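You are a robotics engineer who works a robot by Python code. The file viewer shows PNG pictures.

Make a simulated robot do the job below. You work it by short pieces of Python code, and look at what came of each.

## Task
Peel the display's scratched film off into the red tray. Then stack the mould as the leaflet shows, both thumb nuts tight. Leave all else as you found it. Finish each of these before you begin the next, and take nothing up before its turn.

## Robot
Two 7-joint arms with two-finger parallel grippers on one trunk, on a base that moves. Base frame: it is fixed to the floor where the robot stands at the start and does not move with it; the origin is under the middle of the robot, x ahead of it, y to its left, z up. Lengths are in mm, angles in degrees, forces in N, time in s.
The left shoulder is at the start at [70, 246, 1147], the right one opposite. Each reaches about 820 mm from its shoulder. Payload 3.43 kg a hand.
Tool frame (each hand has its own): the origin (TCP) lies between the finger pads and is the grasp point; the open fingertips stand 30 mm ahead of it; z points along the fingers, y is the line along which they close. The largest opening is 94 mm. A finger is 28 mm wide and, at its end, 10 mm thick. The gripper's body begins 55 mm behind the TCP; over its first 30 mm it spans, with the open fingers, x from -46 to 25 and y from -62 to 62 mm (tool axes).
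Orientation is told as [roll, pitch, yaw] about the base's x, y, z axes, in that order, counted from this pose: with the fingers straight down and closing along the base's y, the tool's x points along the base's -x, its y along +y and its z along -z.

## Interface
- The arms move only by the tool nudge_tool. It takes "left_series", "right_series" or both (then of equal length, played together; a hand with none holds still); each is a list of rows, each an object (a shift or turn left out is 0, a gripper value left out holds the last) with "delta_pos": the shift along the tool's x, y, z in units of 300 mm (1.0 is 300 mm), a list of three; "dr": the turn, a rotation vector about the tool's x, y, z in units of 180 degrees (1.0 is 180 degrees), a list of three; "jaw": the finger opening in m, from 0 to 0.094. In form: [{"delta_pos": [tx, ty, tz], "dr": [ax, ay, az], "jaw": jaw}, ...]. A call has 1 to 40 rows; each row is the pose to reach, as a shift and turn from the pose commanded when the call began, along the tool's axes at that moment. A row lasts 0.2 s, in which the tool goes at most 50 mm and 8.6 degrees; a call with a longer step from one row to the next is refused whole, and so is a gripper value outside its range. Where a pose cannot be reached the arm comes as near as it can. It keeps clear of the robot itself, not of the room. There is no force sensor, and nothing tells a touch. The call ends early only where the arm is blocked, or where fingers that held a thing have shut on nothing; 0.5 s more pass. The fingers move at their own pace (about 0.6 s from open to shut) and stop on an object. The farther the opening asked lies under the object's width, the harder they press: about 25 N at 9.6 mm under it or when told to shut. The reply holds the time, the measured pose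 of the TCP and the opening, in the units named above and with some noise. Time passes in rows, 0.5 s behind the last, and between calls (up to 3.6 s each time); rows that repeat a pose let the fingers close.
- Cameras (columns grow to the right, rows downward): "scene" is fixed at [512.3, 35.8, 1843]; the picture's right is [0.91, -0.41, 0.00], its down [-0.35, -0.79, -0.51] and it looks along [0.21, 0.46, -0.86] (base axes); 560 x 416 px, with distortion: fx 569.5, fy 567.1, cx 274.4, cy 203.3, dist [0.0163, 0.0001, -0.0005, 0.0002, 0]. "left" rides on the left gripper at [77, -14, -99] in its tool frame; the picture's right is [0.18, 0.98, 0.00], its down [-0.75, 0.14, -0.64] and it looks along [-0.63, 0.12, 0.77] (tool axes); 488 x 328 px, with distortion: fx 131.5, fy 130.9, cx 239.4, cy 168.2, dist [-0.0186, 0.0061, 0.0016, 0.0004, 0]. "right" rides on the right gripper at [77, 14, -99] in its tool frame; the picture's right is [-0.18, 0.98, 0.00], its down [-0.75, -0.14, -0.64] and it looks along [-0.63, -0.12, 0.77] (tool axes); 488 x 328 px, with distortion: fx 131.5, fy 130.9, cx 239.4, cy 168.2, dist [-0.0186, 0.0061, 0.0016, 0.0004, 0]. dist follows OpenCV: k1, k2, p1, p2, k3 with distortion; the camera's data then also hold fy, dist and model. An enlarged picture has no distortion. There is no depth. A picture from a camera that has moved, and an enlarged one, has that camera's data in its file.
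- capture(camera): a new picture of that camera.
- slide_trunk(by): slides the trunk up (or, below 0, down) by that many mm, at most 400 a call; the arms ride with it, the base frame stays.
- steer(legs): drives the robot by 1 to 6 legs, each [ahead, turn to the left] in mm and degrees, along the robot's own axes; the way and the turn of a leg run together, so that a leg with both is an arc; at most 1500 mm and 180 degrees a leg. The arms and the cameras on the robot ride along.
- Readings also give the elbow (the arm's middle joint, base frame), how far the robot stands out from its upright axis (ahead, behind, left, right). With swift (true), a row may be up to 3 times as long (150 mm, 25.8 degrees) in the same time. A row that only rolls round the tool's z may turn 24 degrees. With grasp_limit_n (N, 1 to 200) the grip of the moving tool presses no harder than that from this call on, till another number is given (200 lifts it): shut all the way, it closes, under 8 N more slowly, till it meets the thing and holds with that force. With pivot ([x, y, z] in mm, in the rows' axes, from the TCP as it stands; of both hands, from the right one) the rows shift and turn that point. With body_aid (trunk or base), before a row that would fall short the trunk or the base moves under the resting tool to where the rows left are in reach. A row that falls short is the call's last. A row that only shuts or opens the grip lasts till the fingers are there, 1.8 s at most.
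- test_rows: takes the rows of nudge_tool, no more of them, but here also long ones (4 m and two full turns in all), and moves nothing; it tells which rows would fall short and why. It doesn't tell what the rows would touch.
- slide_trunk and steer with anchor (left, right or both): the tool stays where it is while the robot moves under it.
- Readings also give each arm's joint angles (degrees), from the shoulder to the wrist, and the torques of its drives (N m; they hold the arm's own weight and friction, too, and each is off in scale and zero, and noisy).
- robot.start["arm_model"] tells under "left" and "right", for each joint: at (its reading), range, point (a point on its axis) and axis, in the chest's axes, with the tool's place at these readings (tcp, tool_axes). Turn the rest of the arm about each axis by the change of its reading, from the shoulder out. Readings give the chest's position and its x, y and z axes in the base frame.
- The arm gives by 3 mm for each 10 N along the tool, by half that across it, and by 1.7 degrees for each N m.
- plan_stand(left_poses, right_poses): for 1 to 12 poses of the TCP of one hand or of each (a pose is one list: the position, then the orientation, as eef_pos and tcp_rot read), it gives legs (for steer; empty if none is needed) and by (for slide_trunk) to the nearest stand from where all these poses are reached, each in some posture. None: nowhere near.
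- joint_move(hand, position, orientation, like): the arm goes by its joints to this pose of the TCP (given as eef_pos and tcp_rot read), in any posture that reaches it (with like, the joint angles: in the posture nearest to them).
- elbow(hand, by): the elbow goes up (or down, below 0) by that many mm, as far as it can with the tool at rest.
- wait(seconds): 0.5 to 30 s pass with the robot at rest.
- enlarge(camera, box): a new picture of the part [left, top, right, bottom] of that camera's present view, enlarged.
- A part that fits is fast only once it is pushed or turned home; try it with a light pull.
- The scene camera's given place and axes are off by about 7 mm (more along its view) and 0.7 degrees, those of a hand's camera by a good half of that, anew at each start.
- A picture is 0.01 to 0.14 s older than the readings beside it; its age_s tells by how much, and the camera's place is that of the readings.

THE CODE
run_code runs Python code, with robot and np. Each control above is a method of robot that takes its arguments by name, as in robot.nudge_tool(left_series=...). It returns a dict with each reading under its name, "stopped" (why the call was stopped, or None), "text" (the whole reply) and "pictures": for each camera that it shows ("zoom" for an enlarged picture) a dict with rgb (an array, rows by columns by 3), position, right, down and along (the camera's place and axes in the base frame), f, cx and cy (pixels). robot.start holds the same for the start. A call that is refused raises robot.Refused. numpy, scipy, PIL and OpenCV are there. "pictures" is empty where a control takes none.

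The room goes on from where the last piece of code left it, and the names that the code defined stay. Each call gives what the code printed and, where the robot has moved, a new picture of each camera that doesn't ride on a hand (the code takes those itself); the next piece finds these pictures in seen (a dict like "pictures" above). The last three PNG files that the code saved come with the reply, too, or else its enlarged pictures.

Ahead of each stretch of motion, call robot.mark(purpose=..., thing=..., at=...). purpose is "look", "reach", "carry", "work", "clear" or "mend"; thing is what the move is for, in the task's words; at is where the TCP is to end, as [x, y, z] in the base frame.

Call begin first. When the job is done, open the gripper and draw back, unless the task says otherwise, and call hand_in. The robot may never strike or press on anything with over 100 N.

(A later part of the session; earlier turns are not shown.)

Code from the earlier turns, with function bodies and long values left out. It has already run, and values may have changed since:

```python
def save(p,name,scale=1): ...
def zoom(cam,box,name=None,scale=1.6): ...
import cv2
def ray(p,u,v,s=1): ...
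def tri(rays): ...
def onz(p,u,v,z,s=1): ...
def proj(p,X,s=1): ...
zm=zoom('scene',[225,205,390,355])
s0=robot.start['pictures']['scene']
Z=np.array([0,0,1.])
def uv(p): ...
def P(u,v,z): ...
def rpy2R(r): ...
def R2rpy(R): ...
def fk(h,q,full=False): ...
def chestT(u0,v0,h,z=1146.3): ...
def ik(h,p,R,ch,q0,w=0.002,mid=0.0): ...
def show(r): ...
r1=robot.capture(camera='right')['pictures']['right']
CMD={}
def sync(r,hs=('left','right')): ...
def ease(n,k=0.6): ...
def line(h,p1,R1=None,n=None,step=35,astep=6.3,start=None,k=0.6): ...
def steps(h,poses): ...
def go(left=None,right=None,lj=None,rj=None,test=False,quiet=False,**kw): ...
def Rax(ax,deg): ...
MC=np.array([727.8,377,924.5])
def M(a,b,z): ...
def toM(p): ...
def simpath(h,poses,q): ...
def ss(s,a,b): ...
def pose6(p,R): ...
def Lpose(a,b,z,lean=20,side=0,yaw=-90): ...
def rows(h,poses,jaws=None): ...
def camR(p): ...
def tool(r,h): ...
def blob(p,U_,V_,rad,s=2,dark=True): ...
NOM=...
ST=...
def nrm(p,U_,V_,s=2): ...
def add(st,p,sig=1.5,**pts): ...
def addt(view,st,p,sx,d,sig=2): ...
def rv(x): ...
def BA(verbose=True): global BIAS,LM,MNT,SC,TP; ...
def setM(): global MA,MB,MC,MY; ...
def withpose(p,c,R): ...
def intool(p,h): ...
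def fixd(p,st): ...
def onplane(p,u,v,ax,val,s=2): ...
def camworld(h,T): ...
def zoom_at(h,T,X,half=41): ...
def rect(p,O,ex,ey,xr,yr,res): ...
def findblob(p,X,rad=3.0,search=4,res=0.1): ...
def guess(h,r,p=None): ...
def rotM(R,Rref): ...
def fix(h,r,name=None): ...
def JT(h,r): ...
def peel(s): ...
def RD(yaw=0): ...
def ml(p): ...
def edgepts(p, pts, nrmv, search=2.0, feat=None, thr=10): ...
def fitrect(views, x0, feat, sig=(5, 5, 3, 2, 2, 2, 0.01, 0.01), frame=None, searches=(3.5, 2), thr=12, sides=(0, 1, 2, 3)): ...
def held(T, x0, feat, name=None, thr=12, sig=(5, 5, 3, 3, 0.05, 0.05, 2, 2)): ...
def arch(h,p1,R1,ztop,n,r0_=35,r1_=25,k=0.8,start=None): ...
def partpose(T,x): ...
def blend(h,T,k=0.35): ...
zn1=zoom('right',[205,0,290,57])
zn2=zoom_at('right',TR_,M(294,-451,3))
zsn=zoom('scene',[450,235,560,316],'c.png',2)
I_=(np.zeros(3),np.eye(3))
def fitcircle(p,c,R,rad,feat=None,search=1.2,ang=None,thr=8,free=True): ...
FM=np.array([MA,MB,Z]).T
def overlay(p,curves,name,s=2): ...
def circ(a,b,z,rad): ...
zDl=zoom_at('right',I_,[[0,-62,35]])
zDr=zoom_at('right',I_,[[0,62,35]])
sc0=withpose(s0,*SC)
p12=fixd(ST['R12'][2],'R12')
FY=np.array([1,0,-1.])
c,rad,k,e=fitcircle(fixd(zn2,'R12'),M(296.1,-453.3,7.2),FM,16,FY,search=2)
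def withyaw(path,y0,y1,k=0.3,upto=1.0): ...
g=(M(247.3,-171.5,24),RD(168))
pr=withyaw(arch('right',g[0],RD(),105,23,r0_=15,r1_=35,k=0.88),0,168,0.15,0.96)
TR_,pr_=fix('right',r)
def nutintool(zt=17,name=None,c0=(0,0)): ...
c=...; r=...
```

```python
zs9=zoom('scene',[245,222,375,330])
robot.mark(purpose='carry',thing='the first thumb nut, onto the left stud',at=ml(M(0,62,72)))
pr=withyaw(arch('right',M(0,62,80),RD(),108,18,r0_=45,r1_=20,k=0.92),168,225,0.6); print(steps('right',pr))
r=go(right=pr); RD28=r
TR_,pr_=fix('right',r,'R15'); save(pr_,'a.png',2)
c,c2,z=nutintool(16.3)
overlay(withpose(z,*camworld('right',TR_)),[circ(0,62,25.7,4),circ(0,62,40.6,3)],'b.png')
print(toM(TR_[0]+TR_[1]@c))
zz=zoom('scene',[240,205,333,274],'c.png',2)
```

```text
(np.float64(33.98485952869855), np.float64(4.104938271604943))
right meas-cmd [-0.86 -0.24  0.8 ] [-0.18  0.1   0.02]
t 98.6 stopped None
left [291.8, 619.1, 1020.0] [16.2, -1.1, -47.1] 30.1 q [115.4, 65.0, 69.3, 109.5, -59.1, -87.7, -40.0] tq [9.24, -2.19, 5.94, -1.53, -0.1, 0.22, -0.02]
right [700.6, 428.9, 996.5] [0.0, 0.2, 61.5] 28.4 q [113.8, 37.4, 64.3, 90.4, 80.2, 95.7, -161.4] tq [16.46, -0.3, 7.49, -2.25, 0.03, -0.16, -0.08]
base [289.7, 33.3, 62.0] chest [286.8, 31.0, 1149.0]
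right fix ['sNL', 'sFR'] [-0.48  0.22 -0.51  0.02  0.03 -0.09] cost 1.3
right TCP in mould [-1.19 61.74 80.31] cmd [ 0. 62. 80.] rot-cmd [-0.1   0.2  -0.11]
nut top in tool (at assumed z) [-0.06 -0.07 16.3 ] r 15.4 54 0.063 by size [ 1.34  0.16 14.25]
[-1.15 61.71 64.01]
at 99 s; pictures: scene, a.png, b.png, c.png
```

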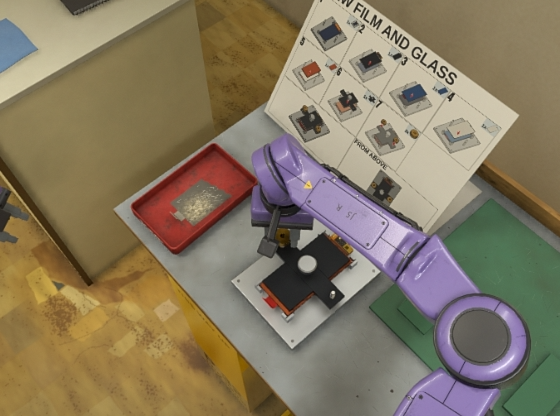

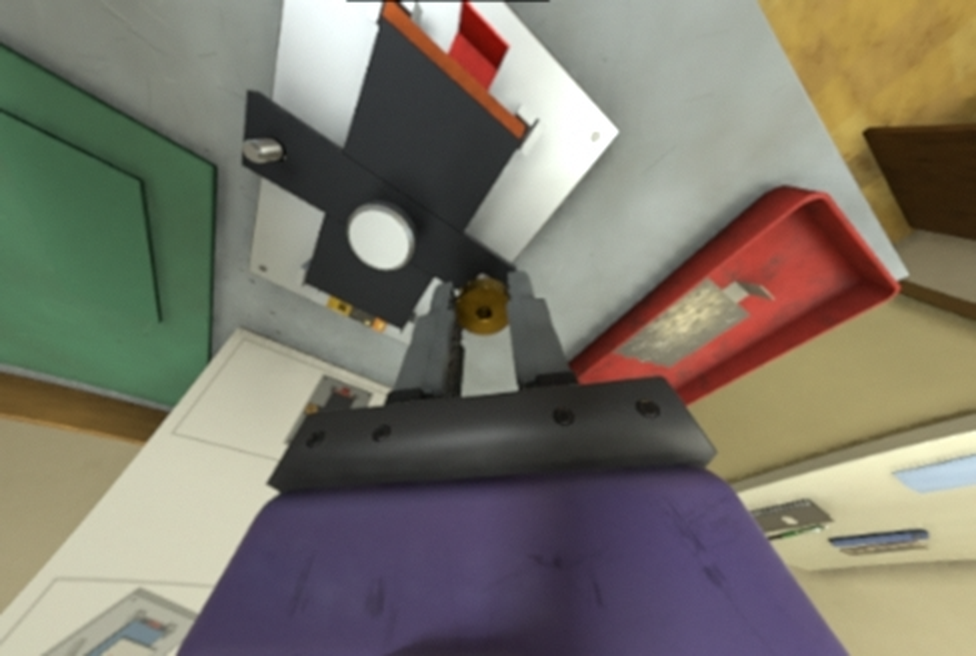

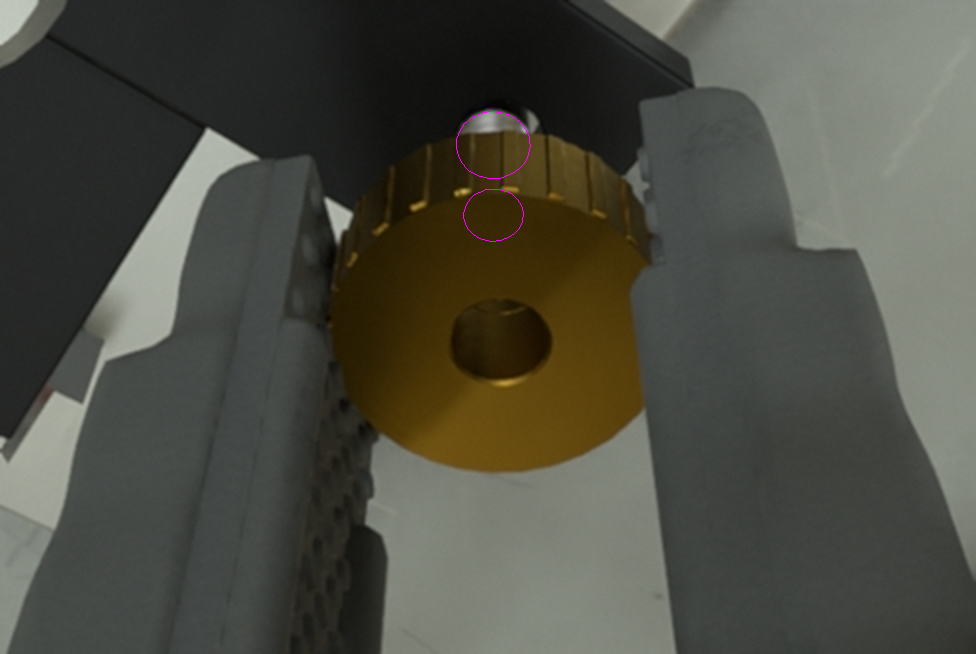

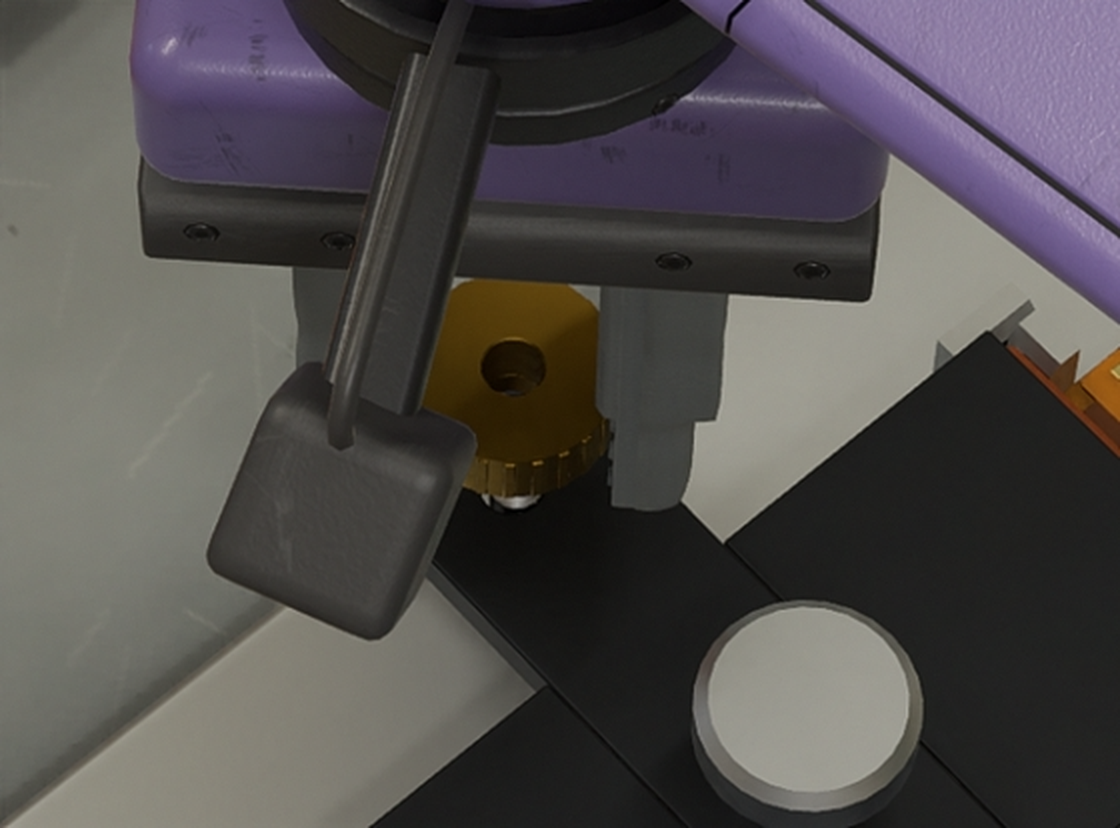

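```python
import io,contextlib
def qfix(r):
    with contextlib.redirect_stdout(io.StringIO()) as f: T,p=fix('right',r)
    return T,p,f.getvalue().count("'s")
def state(r,lab=''):
    T,p,k=qfix(r); d=toM(T[0])-toM(CMD['right'][0])
    print(lab,'TCP',toM(T[0]),'dev',d,'rot',rotM(T[1],CMD['right'][1]),'nfix',k,'w',r['right_gripper_width'],'j7',r['right_joint angles'][6],'tq',r['right_joint torques']); return T,d
blend('right',TR_,0.6)
print(JT('right',r)@Z)
r=go(right=[(M(0,62,z),RD(225)) for z in (77,74.5,72.5,71)],quiet=True); TR_,d=state(r)
for z in (67.5,64,61):
    if d[2]>1.2: break
    r=go(right=[(M(0,62,z),RD(225))],quiet=True); TR_,d=state(r)
c,c2,z=nutintool(16.3,'a.png'); zz=zoom('scene',[240,205,333,274],'c.png',2)
```

```text
[ 0.48  0.03  0.34 -0.11  0.    0.   -0.  ]
 TCP [ 0.47 61.67 71.77] dev [ 0.47 -0.33  0.77] rot [ 0.22 -0.11 -0.07] nfix 2 w 28.4 j7 -160.6 tq [16.33, -0.8, 7.41, -2.39, -0.08, -0.18, -0.08]
 TCP [ 0.54 61.88 68.46] dev [ 0.54 -0.12  0.96] rot [ 0.23 -0.08 -0.07] nfix 2 w 28.4 j7 -160.4 tq [17.12, -0.34, 7.56, -2.23, -0.23, -0.26, 0.07]
 TCP [ 0.56 61.85 64.36] dev [ 0.56 -0.15  0.36] rot [ 0.14 -0.1  -0.06] nfix 2 w 28.4 j7 -160.2 tq [16.47, 0.5, 7.03, -2.59, -0.38, -0.22, -0.08]
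 TCP [-0.2  61.99 60.84] dev [-0.2  -0.01 -0.16] rot [ 0.1  -0.15  0.07] nfix 2 w 28.4 j7 -159.9 tq [17.34, 0.76, 6.95, -2.72, -0.48, -0.31, 0.04]
nut top in tool (at assumed z) [-0.07 -0.07 16.3 ] r 15.36 58 0.057 by size [ 1.14  0.13 14.52]
at 101 s; pictures: scene, a.png, c.png
```

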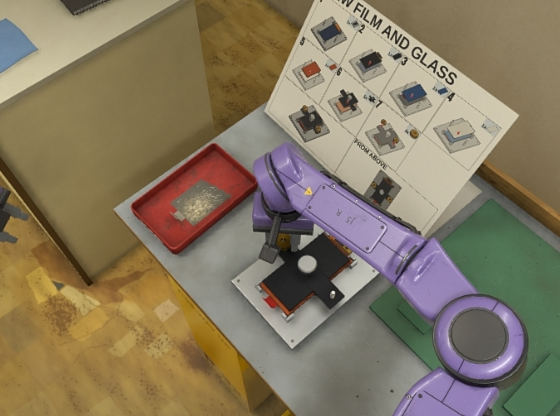

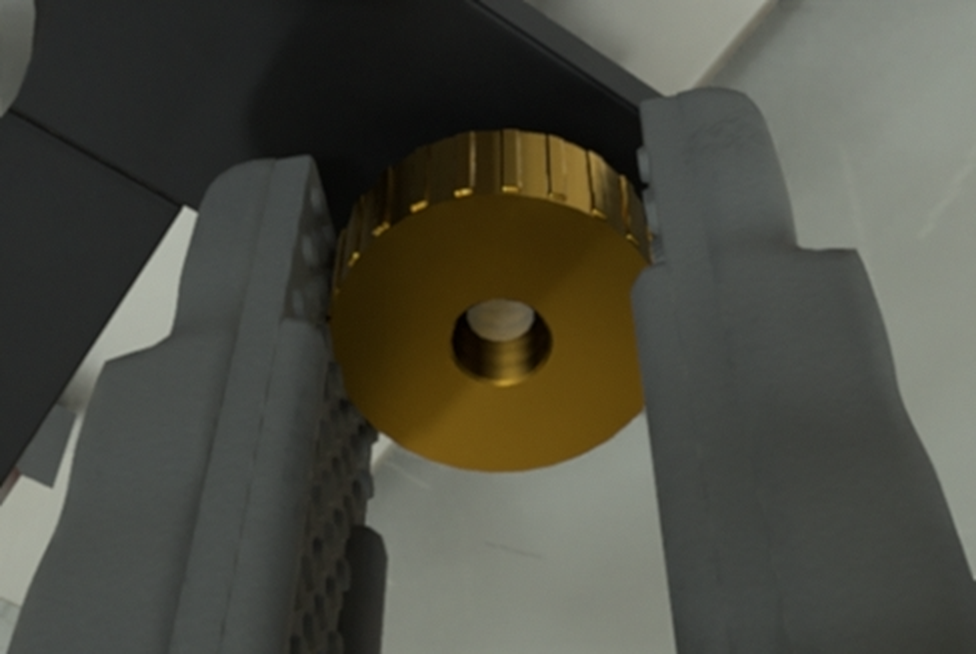

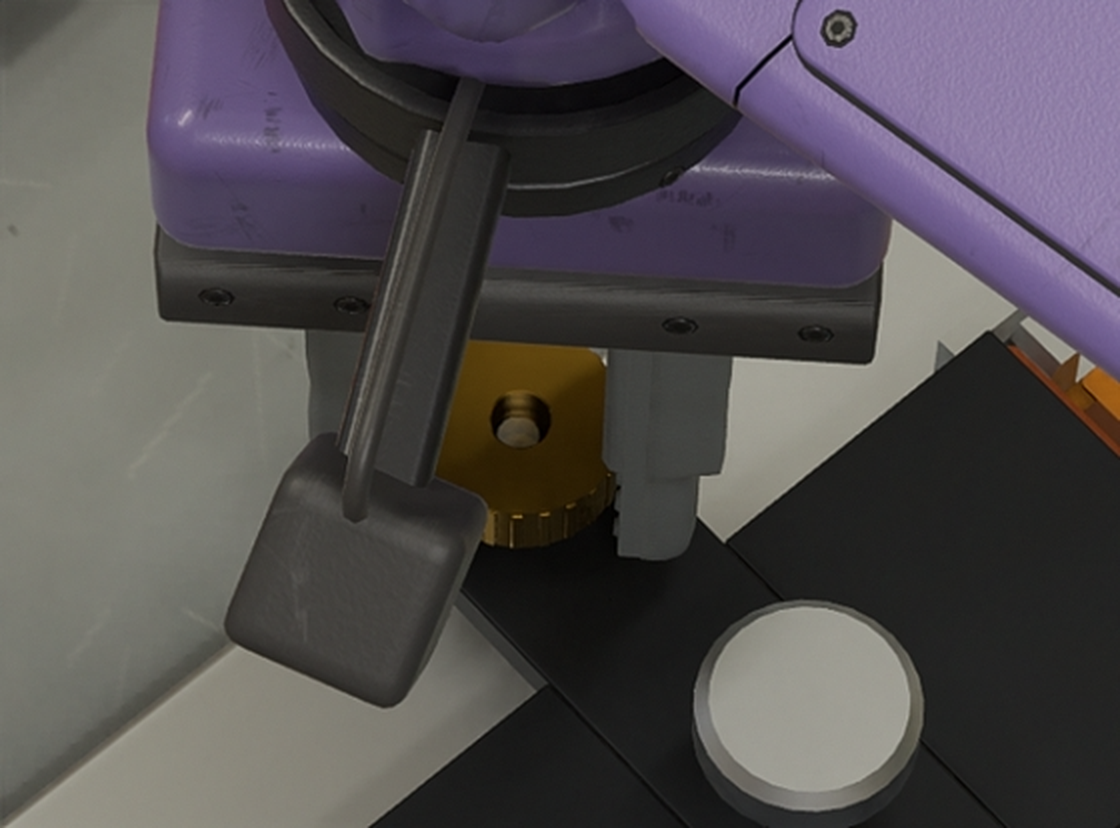

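```python
robot.mark(purpose='work',thing='the first thumb nut (screw it down)',at=ml(M(0,62,58)))
r=go(right=[(M(0,62,59.2),RD(225))],quiet=True); TR_,d=state(r)
YAW=225
def turn(y1,step=20,jaw_first=None,jaw_last=None,**kw):
    global YAW
    n=int(np.ceil(abs(y1-YAW)/step)); p=CMD['right'][0].copy(); Rc=CMD['right'][1].copy()
    ps=[(p,Rc@Rax(Z,-(y1-YAW)*s)) for s in np.arange(1,n+1)/n]; js=[None]*n
    if jaw_first is not None: ps=[(p,Rc)]+ps; js=[jaw_first]+js
    if jaw_last is not None: ps=ps+[ps[-1]]; js=js+[jaw_last]
    r=go(right=ps,rj=js,quiet=True,**kw); YAW=y1; return r
r=turn(65); TR_,d=state(r,'turn')
c,c2,z=nutintool(16.3,'a.png'); zz=zoom('scene',[240,205,380,330],'c.png',2)
```

```text
TCP [-0.27 61.96 60.83] dev [-0.27 -0.04  1.63] rot [ 0.18 -0.2   0.07] nfix 2 w 28.4 j7 -159.9 tq [14.76, -0.25, 6.03, -2.65, -0.44, -0.16, -0.05]
turn TCP [ 0.13 62.06 60.27] dev [0.13 0.06 1.07] rot [ 0.03 -0.03  0.33] nfix 3 w 28.4 j7 -1.4 tq [15.47, -1.14, 7.01, -1.81, -0.22, -0.18, 0.06]
nut top in tool (at assumed z) [-0.69 -0.24 16.3 ] r 15.31 59 0.106 by size [ 0.31 -0.08 14.85]
at 104 s; pictures: scene, a.png, c.png
```

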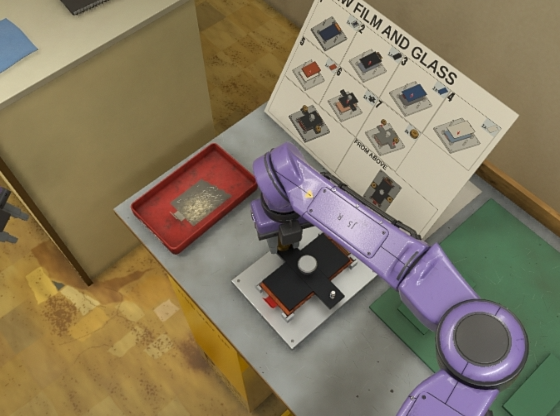

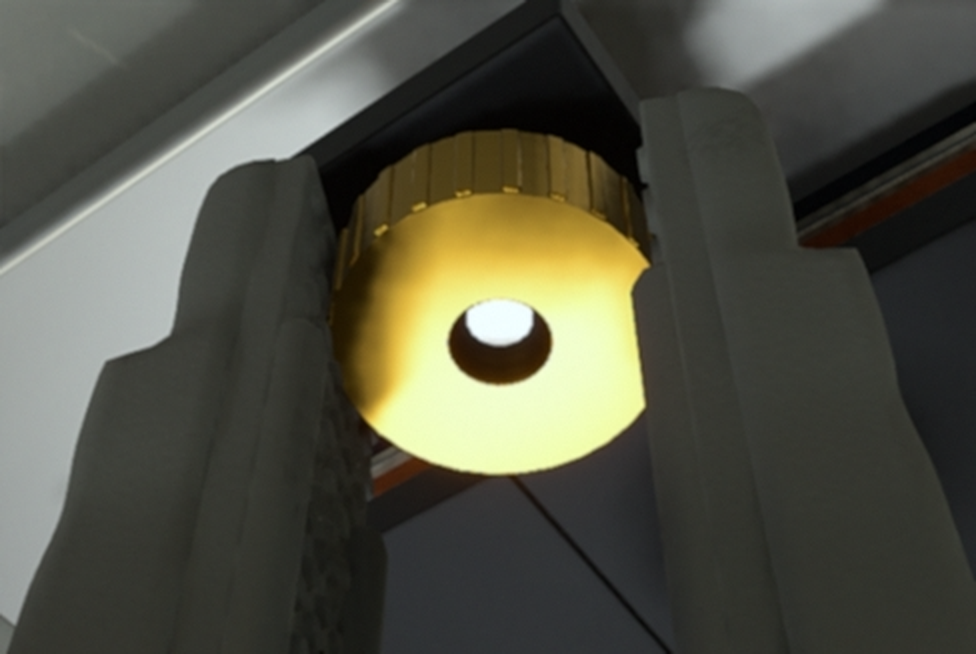

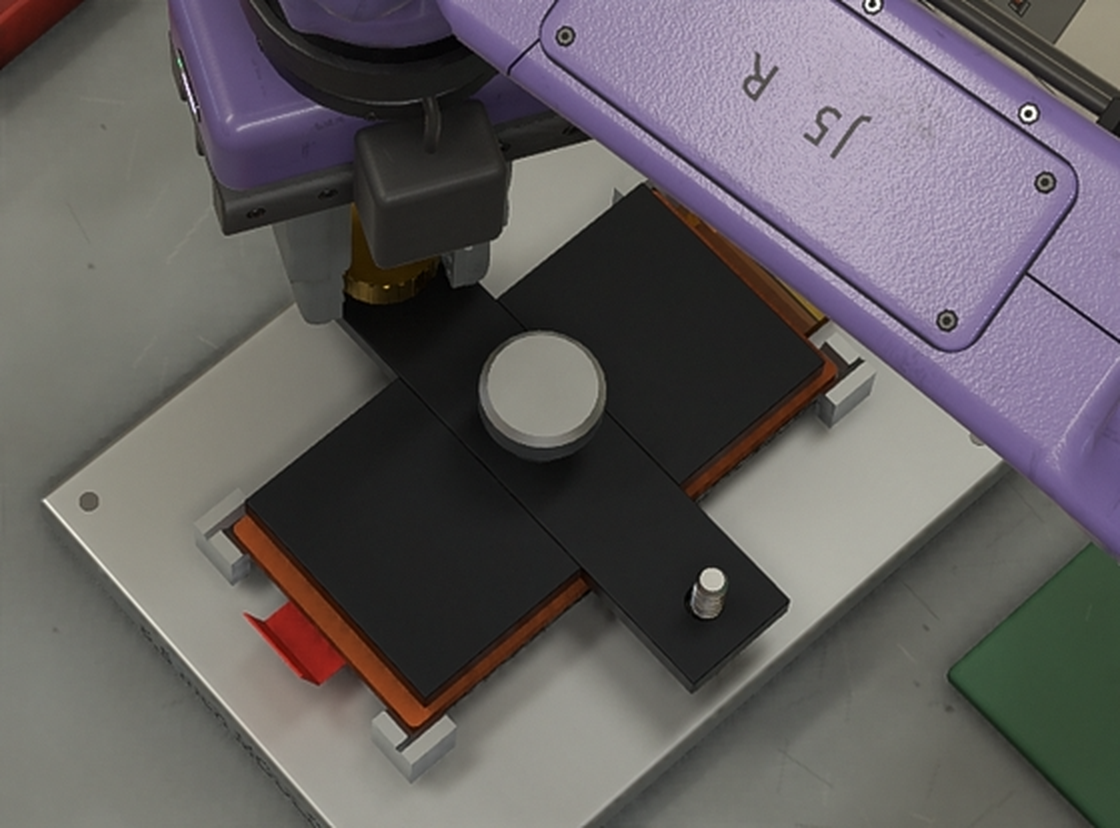

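```python
def earpic(): return zoom('scene',[285,255,378,324])
E0=earpic()
def earshift(E1,X=None):
    out=[]
    for X in ([M(-17,-75,25.7),M(-70,-34,25.7),M(-95,-70,0)] if X is None else X):
        u,v=proj(fixd(E0,'S'),X)[0].round().astype(int); 
        if min(u,v)<20 or u>540 or v>394: continue
        a=E0['rgb'].mean(2).astype(np.float32)[v-18:v+18,u-18:u+18]; b=E1['rgb'].mean(2).astype(np.float32)[v-18:v+18,u-18:u+18]
        try: cc,w=cv2.findTransformECC(a,b,np.eye(2,3,dtype=np.float32),cv2.MOTION_TRANSLATION); out.append(np.r_[w[:,2],cc])
        except Exception as e: out.append(None)
    return out
r=turn(-95,22); TR_,d=state(r,'320'); print(earshift(earpic()))
r=turn(225,23,jaw_first=42); TR_,d=state(r,'back'); c,c2,z=nutintool(toM(TR_[0])[2]-43.4,'a.png')
g=(M(0,62,58.7),RD(225))
r=go(right=[g,g],rj=[None,0],quiet=True); TR_,d=state(r,'grip'); c,c2,z=nutintool(15.5,'b.png')
r=turn(-15,22); TR_,d=state(r,'560'); print(earshift(earpic())); c,c2,z=nutintool(15.5,'c.png')
```

```text
320 TCP [-0.02 62.01 59.82] dev [-0.02  0.01  0.62] rot [-0.07 -0.04  0.45] nfix 3 w 28.4 j7 155.4 tq [16.62, 1.41, 7.78, -1.23, -0.41, -0.02, 0.04]
[array([-0.09, -0.08,  1.  ], dtype=float32), array([-0.02, -0.01,  1.  ], dtype=float32)]
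back TCP [-0.3  61.62 59.12] dev [-0.3  -0.38 -0.08] rot [ 0.24 -0.16  0.41] nfix 2 w 42.7 j7 -160.1 tq [17.24, -1.17, 6.84, -2.24, -0.15, -0.03, -0.14]
nut top in tool (at assumed z) [-0.49  0.07 15.72] r 15.34 56 0.06 by size [ 0.61  0.25 14.12]
grip TCP [-0.21 62.   58.66] dev [-0.21 -0.   -0.04] rot [ 0.13 -0.26  0.51] nfix 2 w 28.9 j7 -159.9 tq [15.49, -0.5, 6.47, -0.91, 0.41, 0.36, -0.05]
nut top in tool (at assumed z) [-0.26 -0.13 15.5 ] r 15.38 55 0.054 by size [ 1.06  0.09 13.58]
560 TCP [ 0.12 62.21 57.81] dev [ 0.12  0.21 -0.89] rot [-0.2  -0.24  0.28] nfix 2 w 28.9 j7 77.9 tq [16.73, -0.47, 7.97, -1.12, -0.22, -0.18, 0.03]
[array([-0.07, -0.04,  1.  ], dtype=float32), array([-0.02, -0.01,  1.  ], dtype=float32)]
nut top in tool (at assumed z) [-0.67 -0.24 15.5 ] r 15.19 59 0.058 by size [-0.3  -0.18 14.97]
at 114 s; pictures: scene, a.png, b.png, c.png
```

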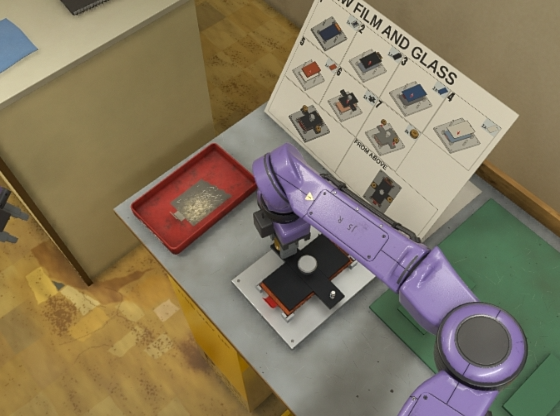

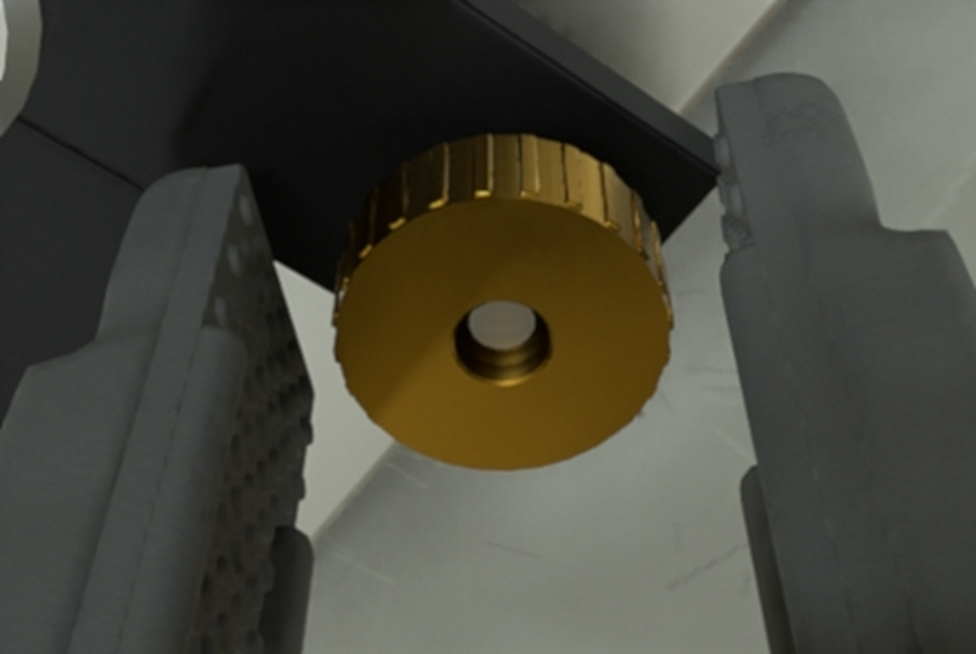

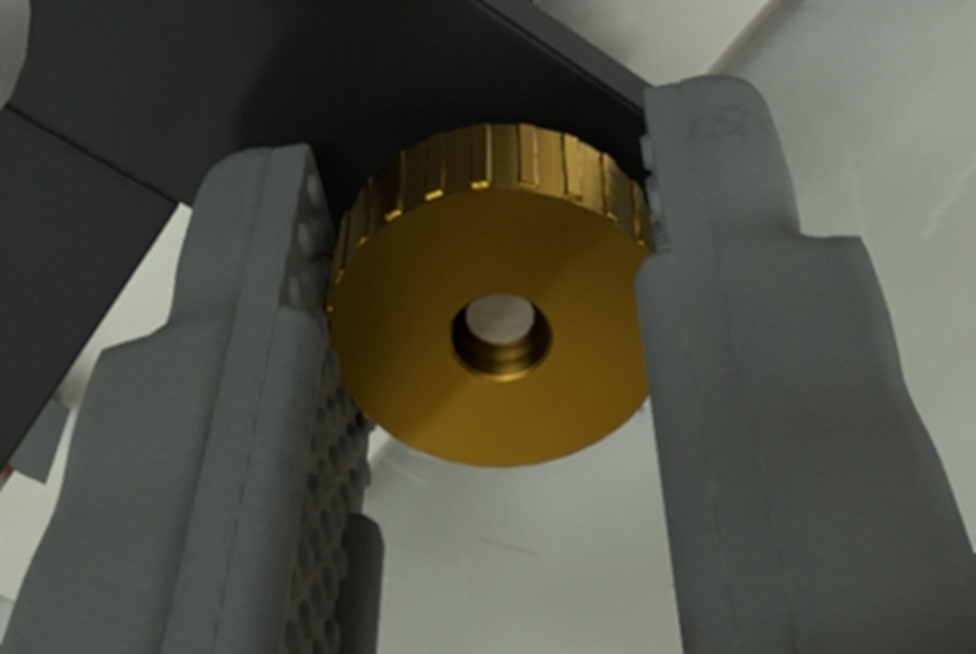

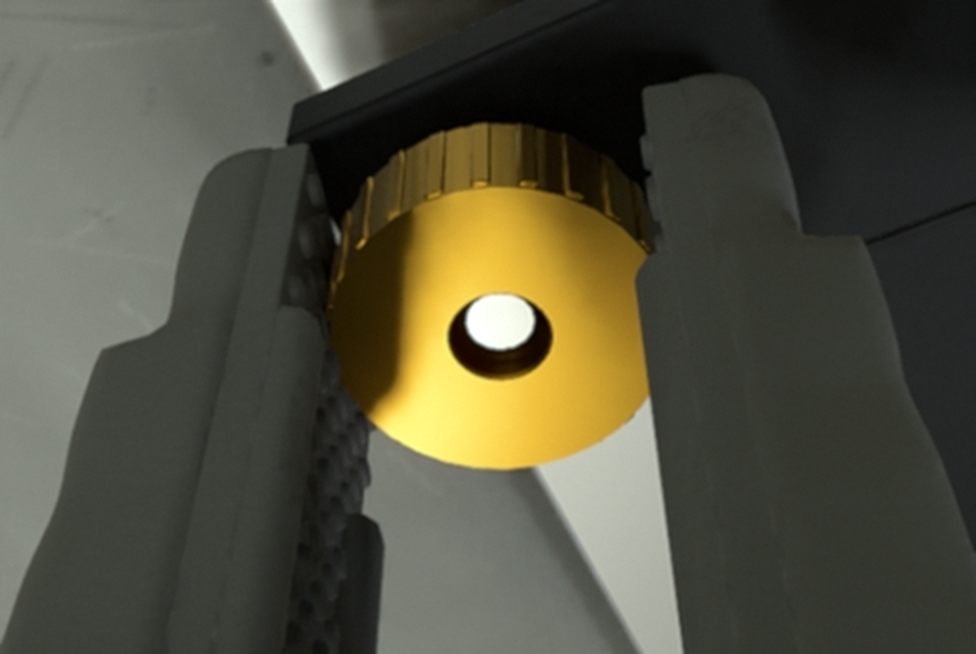

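```python
TOT=560
def tq7(r): return r['right_joint torques'][6]
r=turn(-100,17); TOT+=85; TR_,d=state(r,str(TOT)); es=earshift(earpic()); print(es)
if abs(tq7(r))<0.18 and abs(es[0][1])<0.4:
    r=turn(225,23.3,jaw_first=42)
    g=(M(0,62,58.5),RD(225))
    r=go(right=[g,g],rj=[None,0],quiet=True); TR_,d=state(r,'grip'); c,c2,z=nutintool(15.5,'a.png')
    for dy in (60,40,40,40,40):
        r=turn(YAW-dy,14); TOT+=dy; TR_,d=state(r,str(TOT)); es=earshift(earpic()); print(es)
        if abs(tq7(r))>0.18 or abs(es[0][1])>0.4 or r['stopped']: break
c,c2,z=nutintool(15.5,'b.png'); zz=zoom('scene',[240,205,380,330],'c.png',2)
```

```text
645 TCP [-0.06 62.08 57.66] dev [-0.06  0.08 -1.04] rot [-0.21 -0.    0.51] nfix 3 w 28.9 j7 160.6 tq [18.36, 0.05, 9.53, -1.24, -0.7, -0.57, 0.0]
[array([-0.13, -0.12,  1.  ], dtype=float32), array([ 0.01, -0.01,  1.  ], dtype=float32)]
grip TCP [ 0.49 62.56 58.23] dev [ 0.49  0.56 -0.27] rot [0.09 0.02 0.44] nfix 2 w 29.1 j7 -160.1 tq [16.34, -0.07, 7.53, -2.21, -0.12, -0.09, 0.02]
nut top in tool (at assumed z) [ 1.02 -0.04 15.5 ] r 15.29 58 0.049 by size [ 1.86  0.1  14.26]
705 TCP [ 0.64 61.59 58.39] dev [ 0.64 -0.41 -0.11] rot [ 0.17 -0.11  0.51] nfix 2 w 29.1 j7 -100.5 tq [16.32, -0.5, 7.72, -2.15, -0.12, -0.22, 0.07]
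[array([0.45, 0.12, 0.97], dtype=float32), array([0.41, 0.04, 0.99], dtype=float32)]
745 TCP [ 0.46 61.34 58.09] dev [ 0.46 -0.66 -0.41] rot [-0.02 -0.12  0.37] nfix 3 w 29.1 j7 -60.4 tq [17.16, -1.51, 8.9, -1.79, 0.21, -0.42, 0.05]
[array([0.42, 0.09, 0.98], dtype=float32), array([ 0.38, -0.06,  0.99], dtype=float32)]
785 TCP [ 0.12 61.29 57.85] dev [ 0.12 -0.71 -0.65] rot [-0.14 -0.06  0.32] nfix 2 w 29.1 j7 -20.8 tq [17.85, -1.12, 9.65, -1.56, -0.26, -0.82, 0.0]
[array([0.38, 0.05, 0.98], dtype=float32), array([ 0.39, -0.07,  0.99], dtype=float32)]
825 TCP [-0.48 61.83 57.42] dev [-0.48 -0.17 -1.08] rot [-0.12 -0.23  0.25] nfix 2 w 29.1 j7 18.9 tq [17.28, -0.41, 8.11, -2.07, -0.57, -0.56, 0.02]
[array([0.37, 0.04, 0.98], dtype=float32), array([ 0.39, -0.07,  0.99], dtype=float32)]
865 TCP [-0.63 62.06 57.64] dev [-0.63  0.06 -0.86] rot [-0.18 -0.01  0.32] nfix 4 w 29.1 j7 58.2 tq [17.87, 0.69, 8.17, -2.95, -0.91, -0.48, 0.06]
[array([0.34, 0.04, 0.99], dtype=float32), array([ 0.38, -0.08,  0.99], dtype=float32)]
nut top in tool (at assumed z) [ 1.06 -0.03 15.5 ] r 15.35 50 0.051 by size [ 2.19  0.16 13.83]
at 126 s; pictures: scene, a.png, b.png, c.png
```

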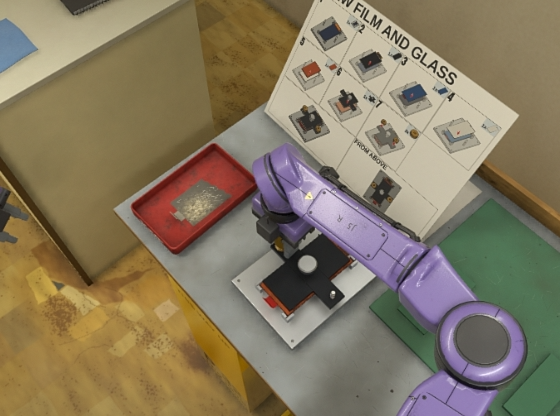

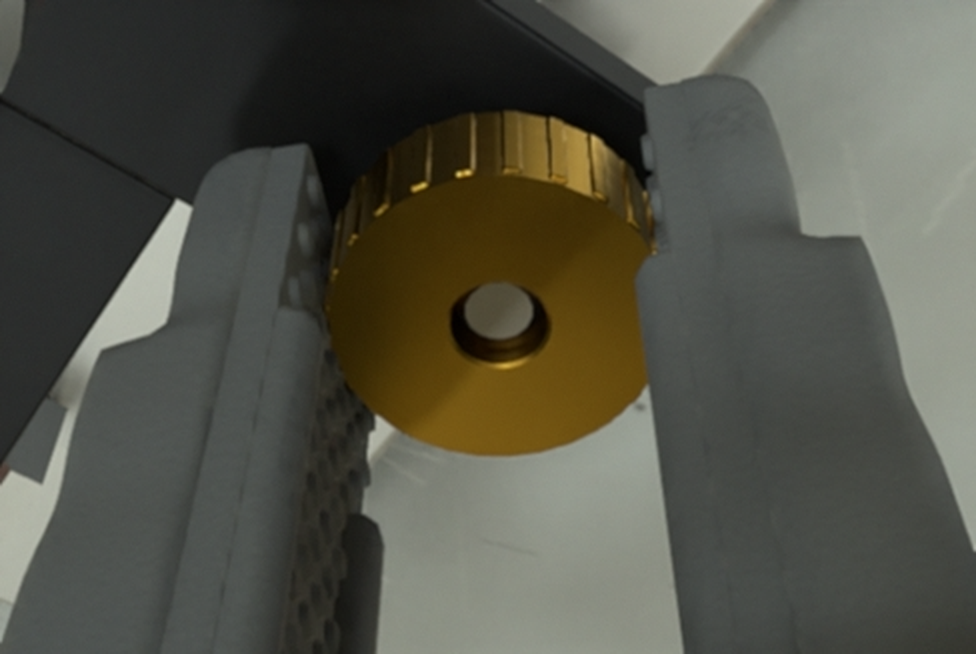

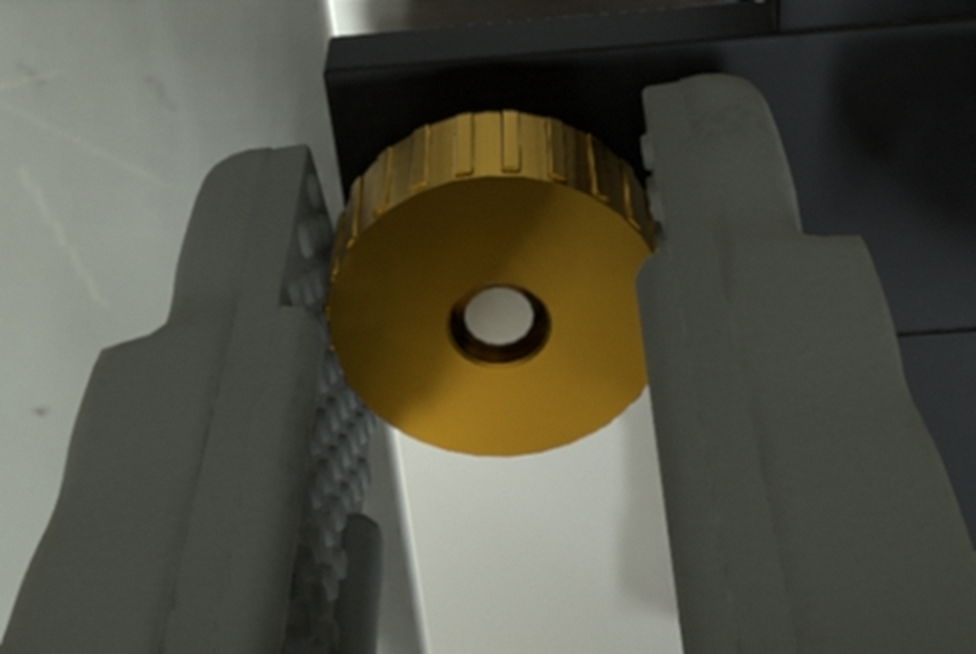

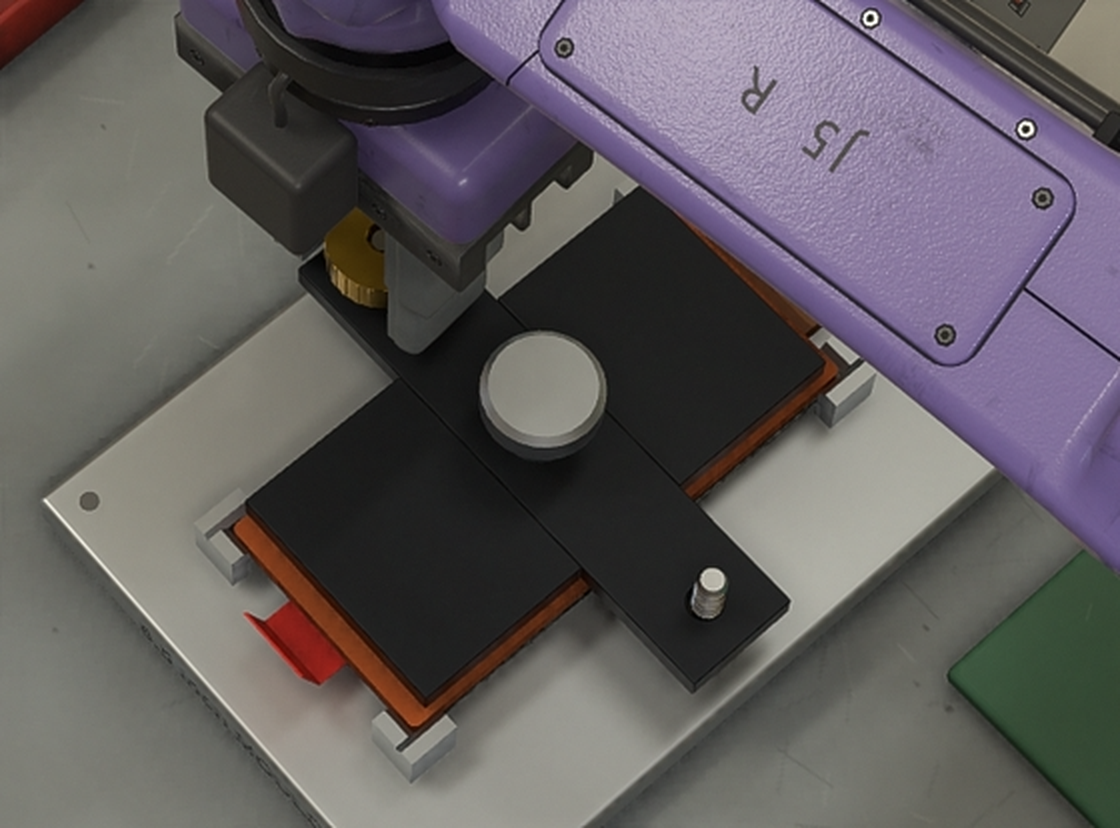

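```python
def mpic(): return zoom('scene',[225,255,345,355])
def shifts(A,B,Xs,w=14):
    out=[]
    for X in Xs:
        u,v=proj(fixd(A,'S'),X)[0].round().astype(int)
        a=A['rgb'].mean(2).astype(np.float32)[v-w:v+w,u-w:u+w]; b=B['rgb'].mean(2).astype(np.float32)[v-w:v+w,u-w:u+w]
        try: cc,W=cv2.findTransformECC(a,b,np.eye(2,3,dtype=np.float32),cv2.MOTION_TRANSLATION); out.append(np.r_[W[:,2],cc])
        except Exception as e: out.append(None)
    return out
def mould_now():
    q=fixd(mpic(),'S'); return [toM(findblob(q,LM[n])[0])[:2] for n in ('sNL','sNR')]
print(mould_now(),[toM(findblob(fixd(zm,'S'),LM[n])[0])[:2] for n in ('sNL','sNR')])
for dy in (35,35,36):
    r=turn(YAW-dy,12); TOT+=dy; TR_,d=state(r,str(TOT)); es=earshift(earpic()); print(es,mould_now())
    if abs(tq7(r))>0.18 or abs(es[0][1])>0.5 or r['stopped']: break
c,c2,z=nutintool(15.5,'b.png'); zz=zoom('scene',[240,205,380,330],'c.png',2)
```

```text
[array([-94.34,  70.12]), array([-94.83, -69.86])] [array([-94.96,  70.09]), array([-95.07, -69.92])]
900 TCP [-0.6  62.49 57.53] dev [-0.6   0.49 -0.97] rot [-0.23 -0.16  0.55] nfix 2 w 29.1 j7 92.1 tq [17.61, 0.63, 8.41, -1.47, -0.46, -0.08, 0.01]
[array([0.28, 0.04, 0.99], dtype=float32), array([ 0.38, -0.09,  0.99], dtype=float32)] [array([-94.34,  70.12]), array([-94.82, -69.86])]
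935 TCP [-0.2  62.62 57.46] dev [-0.2   0.62 -1.04] rot [-0.13 -0.14  0.42] nfix 3 w 29.1 j7 126.5 tq [16.73, 0.74, 7.61, -1.25, -0.6, -0.06, 0.01]
[array([0.26, 0.03, 0.99], dtype=float32), array([ 0.47, -0.21,  0.98], dtype=float32)] [array([-94.34,  70.12]), array([-94.83, -69.86])]
971 TCP [ 0.   62.63 57.3 ] dev [ 0.    0.63 -1.2 ] rot [ 0.06 -0.2   0.3 ] nfix 3 w 29.1 j7 161.8 tq [17.44, 0.69, 8.71, -0.6, -0.17, 0.28, 0.02]
[array([0.27, 0.03, 0.99], dtype=float32), array([ 0.39, -0.13,  0.99], dtype=float32)] [array([-94.33,  70.12]), array([-94.83, -69.87])]
nut top in tool (at assumed z) [ 1.    0.05 15.5 ] r 15.28 61 0.057 by size [ 1.78  0.18 14.35]
at 129 s; pictures: scene, b.png, c.png
```

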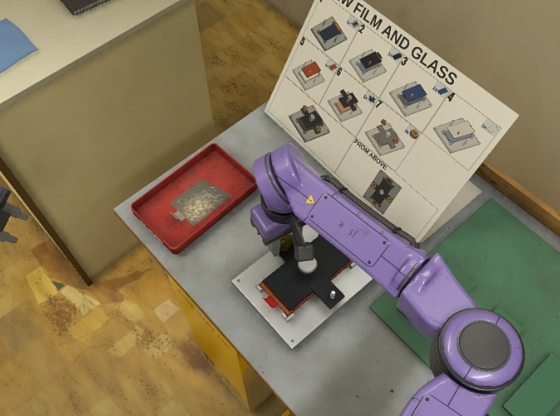

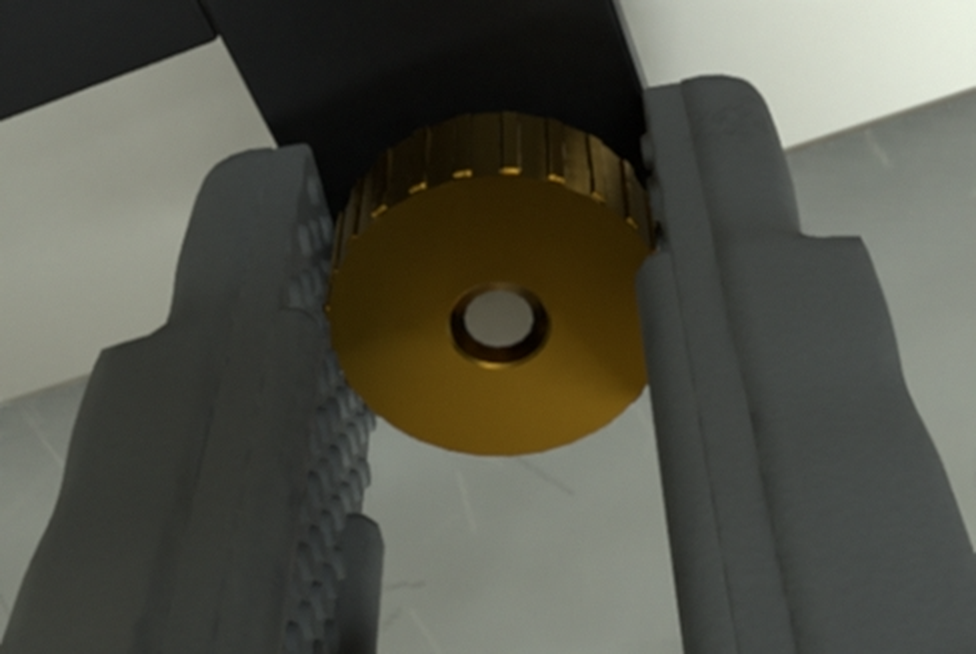

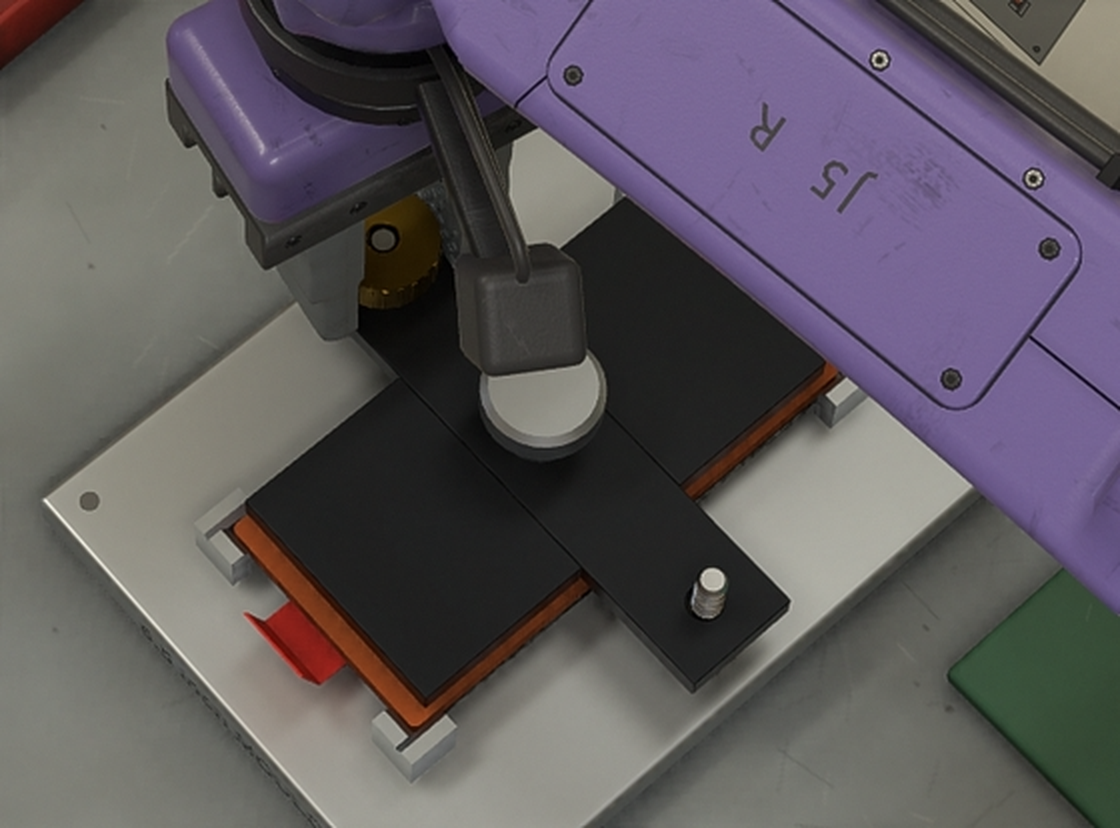

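```python
LM0={n:LM[n].copy() for n in ('sNL','sNR','sFL','sFR')}
S_0={n:findblob(fixd(zm,'S'),LM0[n])[0] for n in LM0}
def update_mould(names=('sNL','sNR'),apply=True):
    q=fixd(zoom('scene',[225,205,390,355]),'S'); A=[];B=[]
    for n in names:
        X,sc=findblob(q,LM[n],search=9)
        if sc>0.85: A.append(S_0[n]);B.append(X)
    if len(A)<2: print('mould not found'); return None
    A=np.array(A);B=np.array(B); a=A-A.mean(0); b=B-B.mean(0)
    ang=np.degrees(np.arctan2(np.cross(a,b)[:,2].sum(),(a*b).sum())); R=Rax(Z,ang)
    if apply:
        for n in LM0: LM[n]=R@(LM0[n]-A.mean(0))+B.mean(0)
        setM()
    return round(ang,2),(MC-np.mean(list(LM0.values()),0))[:2]
print(update_mould())
r=turn(225,23.7,jaw_first=42); TR_,d=state(r,'back'); blend('right',TR_,0.5)
g=(M(0,62,57.8),RD(225))
r=go(right=[g,g],rj=[None,0],quiet=True); TR_,d=state(r,'grip'); c,c2,z=nutintool(16.5,'a.png')
m0=update_mould(); print(m0)
for dy in (50,35,30,30,30,30,30):
    r=turn(YAW-dy,12); TOT+=dy; m=update_mould(); TR_,d=state(r,str(TOT)); es=earshift(earpic()); print(es,m)
    if abs(tq7(r))>0.16 or m is None or abs(m[0]-m0[0])>0.3 or r['stopped'] or abs(es[0][1])>0.8: break
c,c2,z=nutintool(16.5,'b.png'); zz=zoom('scene',[240,205,380,330],'c.png',2)
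```

```text
(np.float64(-0.17), array([ 0.37, -0.06]))
back TCP [-0.11 61.81 58.26] dev [ 0.42 -0.35 -0.24] rot [ 0.3  -0.27  0.25] nfix 2 w 42.1 j7 -159.7 tq [17.5, -1.21, 7.07, -1.97, -0.07, -0.03, -0.09]
grip TCP [-0.03 62.08 58.19] dev [-0.03  0.08  0.39] rot [-0.14  0.04 -0.06] nfix 2 w 29.0 j7 -159.7 tq [16.14, -0.68, 6.43, -1.53, -0.02, -0.2, -0.04]
nut top in tool (at assumed z) [ 0.33 -0.06 16.5 ] r 15.32 56 0.06 by size [ 1.35  0.11 14.99]
(np.float64(-0.16), array([ 0.37, -0.05]))
1021 TCP [ 0.01 61.89 58.16] dev [ 0.01 -0.11  0.36] rot [0.02 0.13 0.12] nfix 3 w 29.0 j7 -110.1 tq [15.86, -0.73, 6.95, -2.09, -0.12, -0.1, 0.1]
[array([0.45, 0.04, 0.98], dtype=float32), array([ 0.36, -0.06,  0.99], dtype=float32)] (np.float64(-0.17), array([ 0.38, -0.06]))
1056 TCP [ 0.04 61.88 58.03] dev [ 0.04 -0.13  0.23] rot [0.08 0.12 0.39] nfix 3 w 29.0 j7 -75.4 tq [16.69, 0.1, 7.99, -1.86, -0.21, -0.34, 0.04]
[array([0.45, 0.06, 0.97], dtype=float32), array([ 0.35, -0.06,  0.99], dtype=float32)] (np.float64(-0.17), array([ 0.37, -0.06]))
1086 TCP [ 0.06 61.88 57.86] dev [ 0.05 -0.13  0.06] rot [0.11 0.11 0.31] nfix 3 w 29.0 j7 -45.5 tq [16.45, -0.25, 7.9, -1.72, 0.0, -0.12, 0.07]
[array([0.45, 0.09, 0.98], dtype=float32), array([ 0.37, -0.04,  0.99], dtype=float32)] (np.float64(-0.17), array([ 0.37, -0.06]))
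1116 TCP [ 0.14 61.97 57.67] dev [ 0.14 -0.03 -0.13] rot [0.01 0.09 0.21] nfix 3 w 29.0 j7 -15.8 tq [16.75, -0.12, 7.89, -1.56, -0.15, -0.29, 0.02]
[array([0.43, 0.07, 0.98], dtype=float32), array([ 0.4 , -0.07,  0.99], dtype=float32)] (np.float64(-0.17), array([ 0.37, -0.06]))
1146 TCP [-0.05 62.3  57.68] dev [-0.05  0.3  -0.12] rot [ 0.06 -0.01  0.11] nfix 2 w 29.0 j7 13.9 tq [16.53, -0.15, 7.51, -1.34, -0.18, -0.25, 0.02]
[array([0.43, 0.09, 0.98], dtype=float32), array([ 0.39, -0.05,  0.99], dtype=float32)] (np.float64(-0.17), array([ 0.37, -0.06]))
1176 TCP [ 0.14 62.31 57.69] dev [ 0.14  0.31 -0.11] rot [0.01 0.1  0.01] nfix 2 w 29.0 j7 43.6 tq [16.89, -0.4, 8.18, -2.23, -0.44, -0.49, 0.05]
[array([0.38, 0.06, 0.99], dtype=float32), array([ 0.4 , -0.04,  0.99], dtype=float32)] (np.float64(-0.17), array([ 0.38, -0.06]))
1206 TCP [ 0.08 61.97 57.6 ] dev [ 0.08 -0.02 -0.2 ] rot [0.07 0.1  0.26] nfix 2 w 29.0 j7 73.1 tq [16.6, 0.06, 7.99, -1.62, -0.16, -0.21, 0.03]
[array([0.34, 0.03, 0.99], dtype=float32), array([ 0.38, -0.07,  0.99], dtype=float32)] (np.float64(-0.16), array([ 0.38, -0.05]))
nut top in tool (at assumed z) [ 0.01 -0.19 16.5 ] r 15.1 59 0.095 by size [-0.11 -0.21 16.67]
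at 142 s; pictures: scene, a.png, b.png, c.png
```

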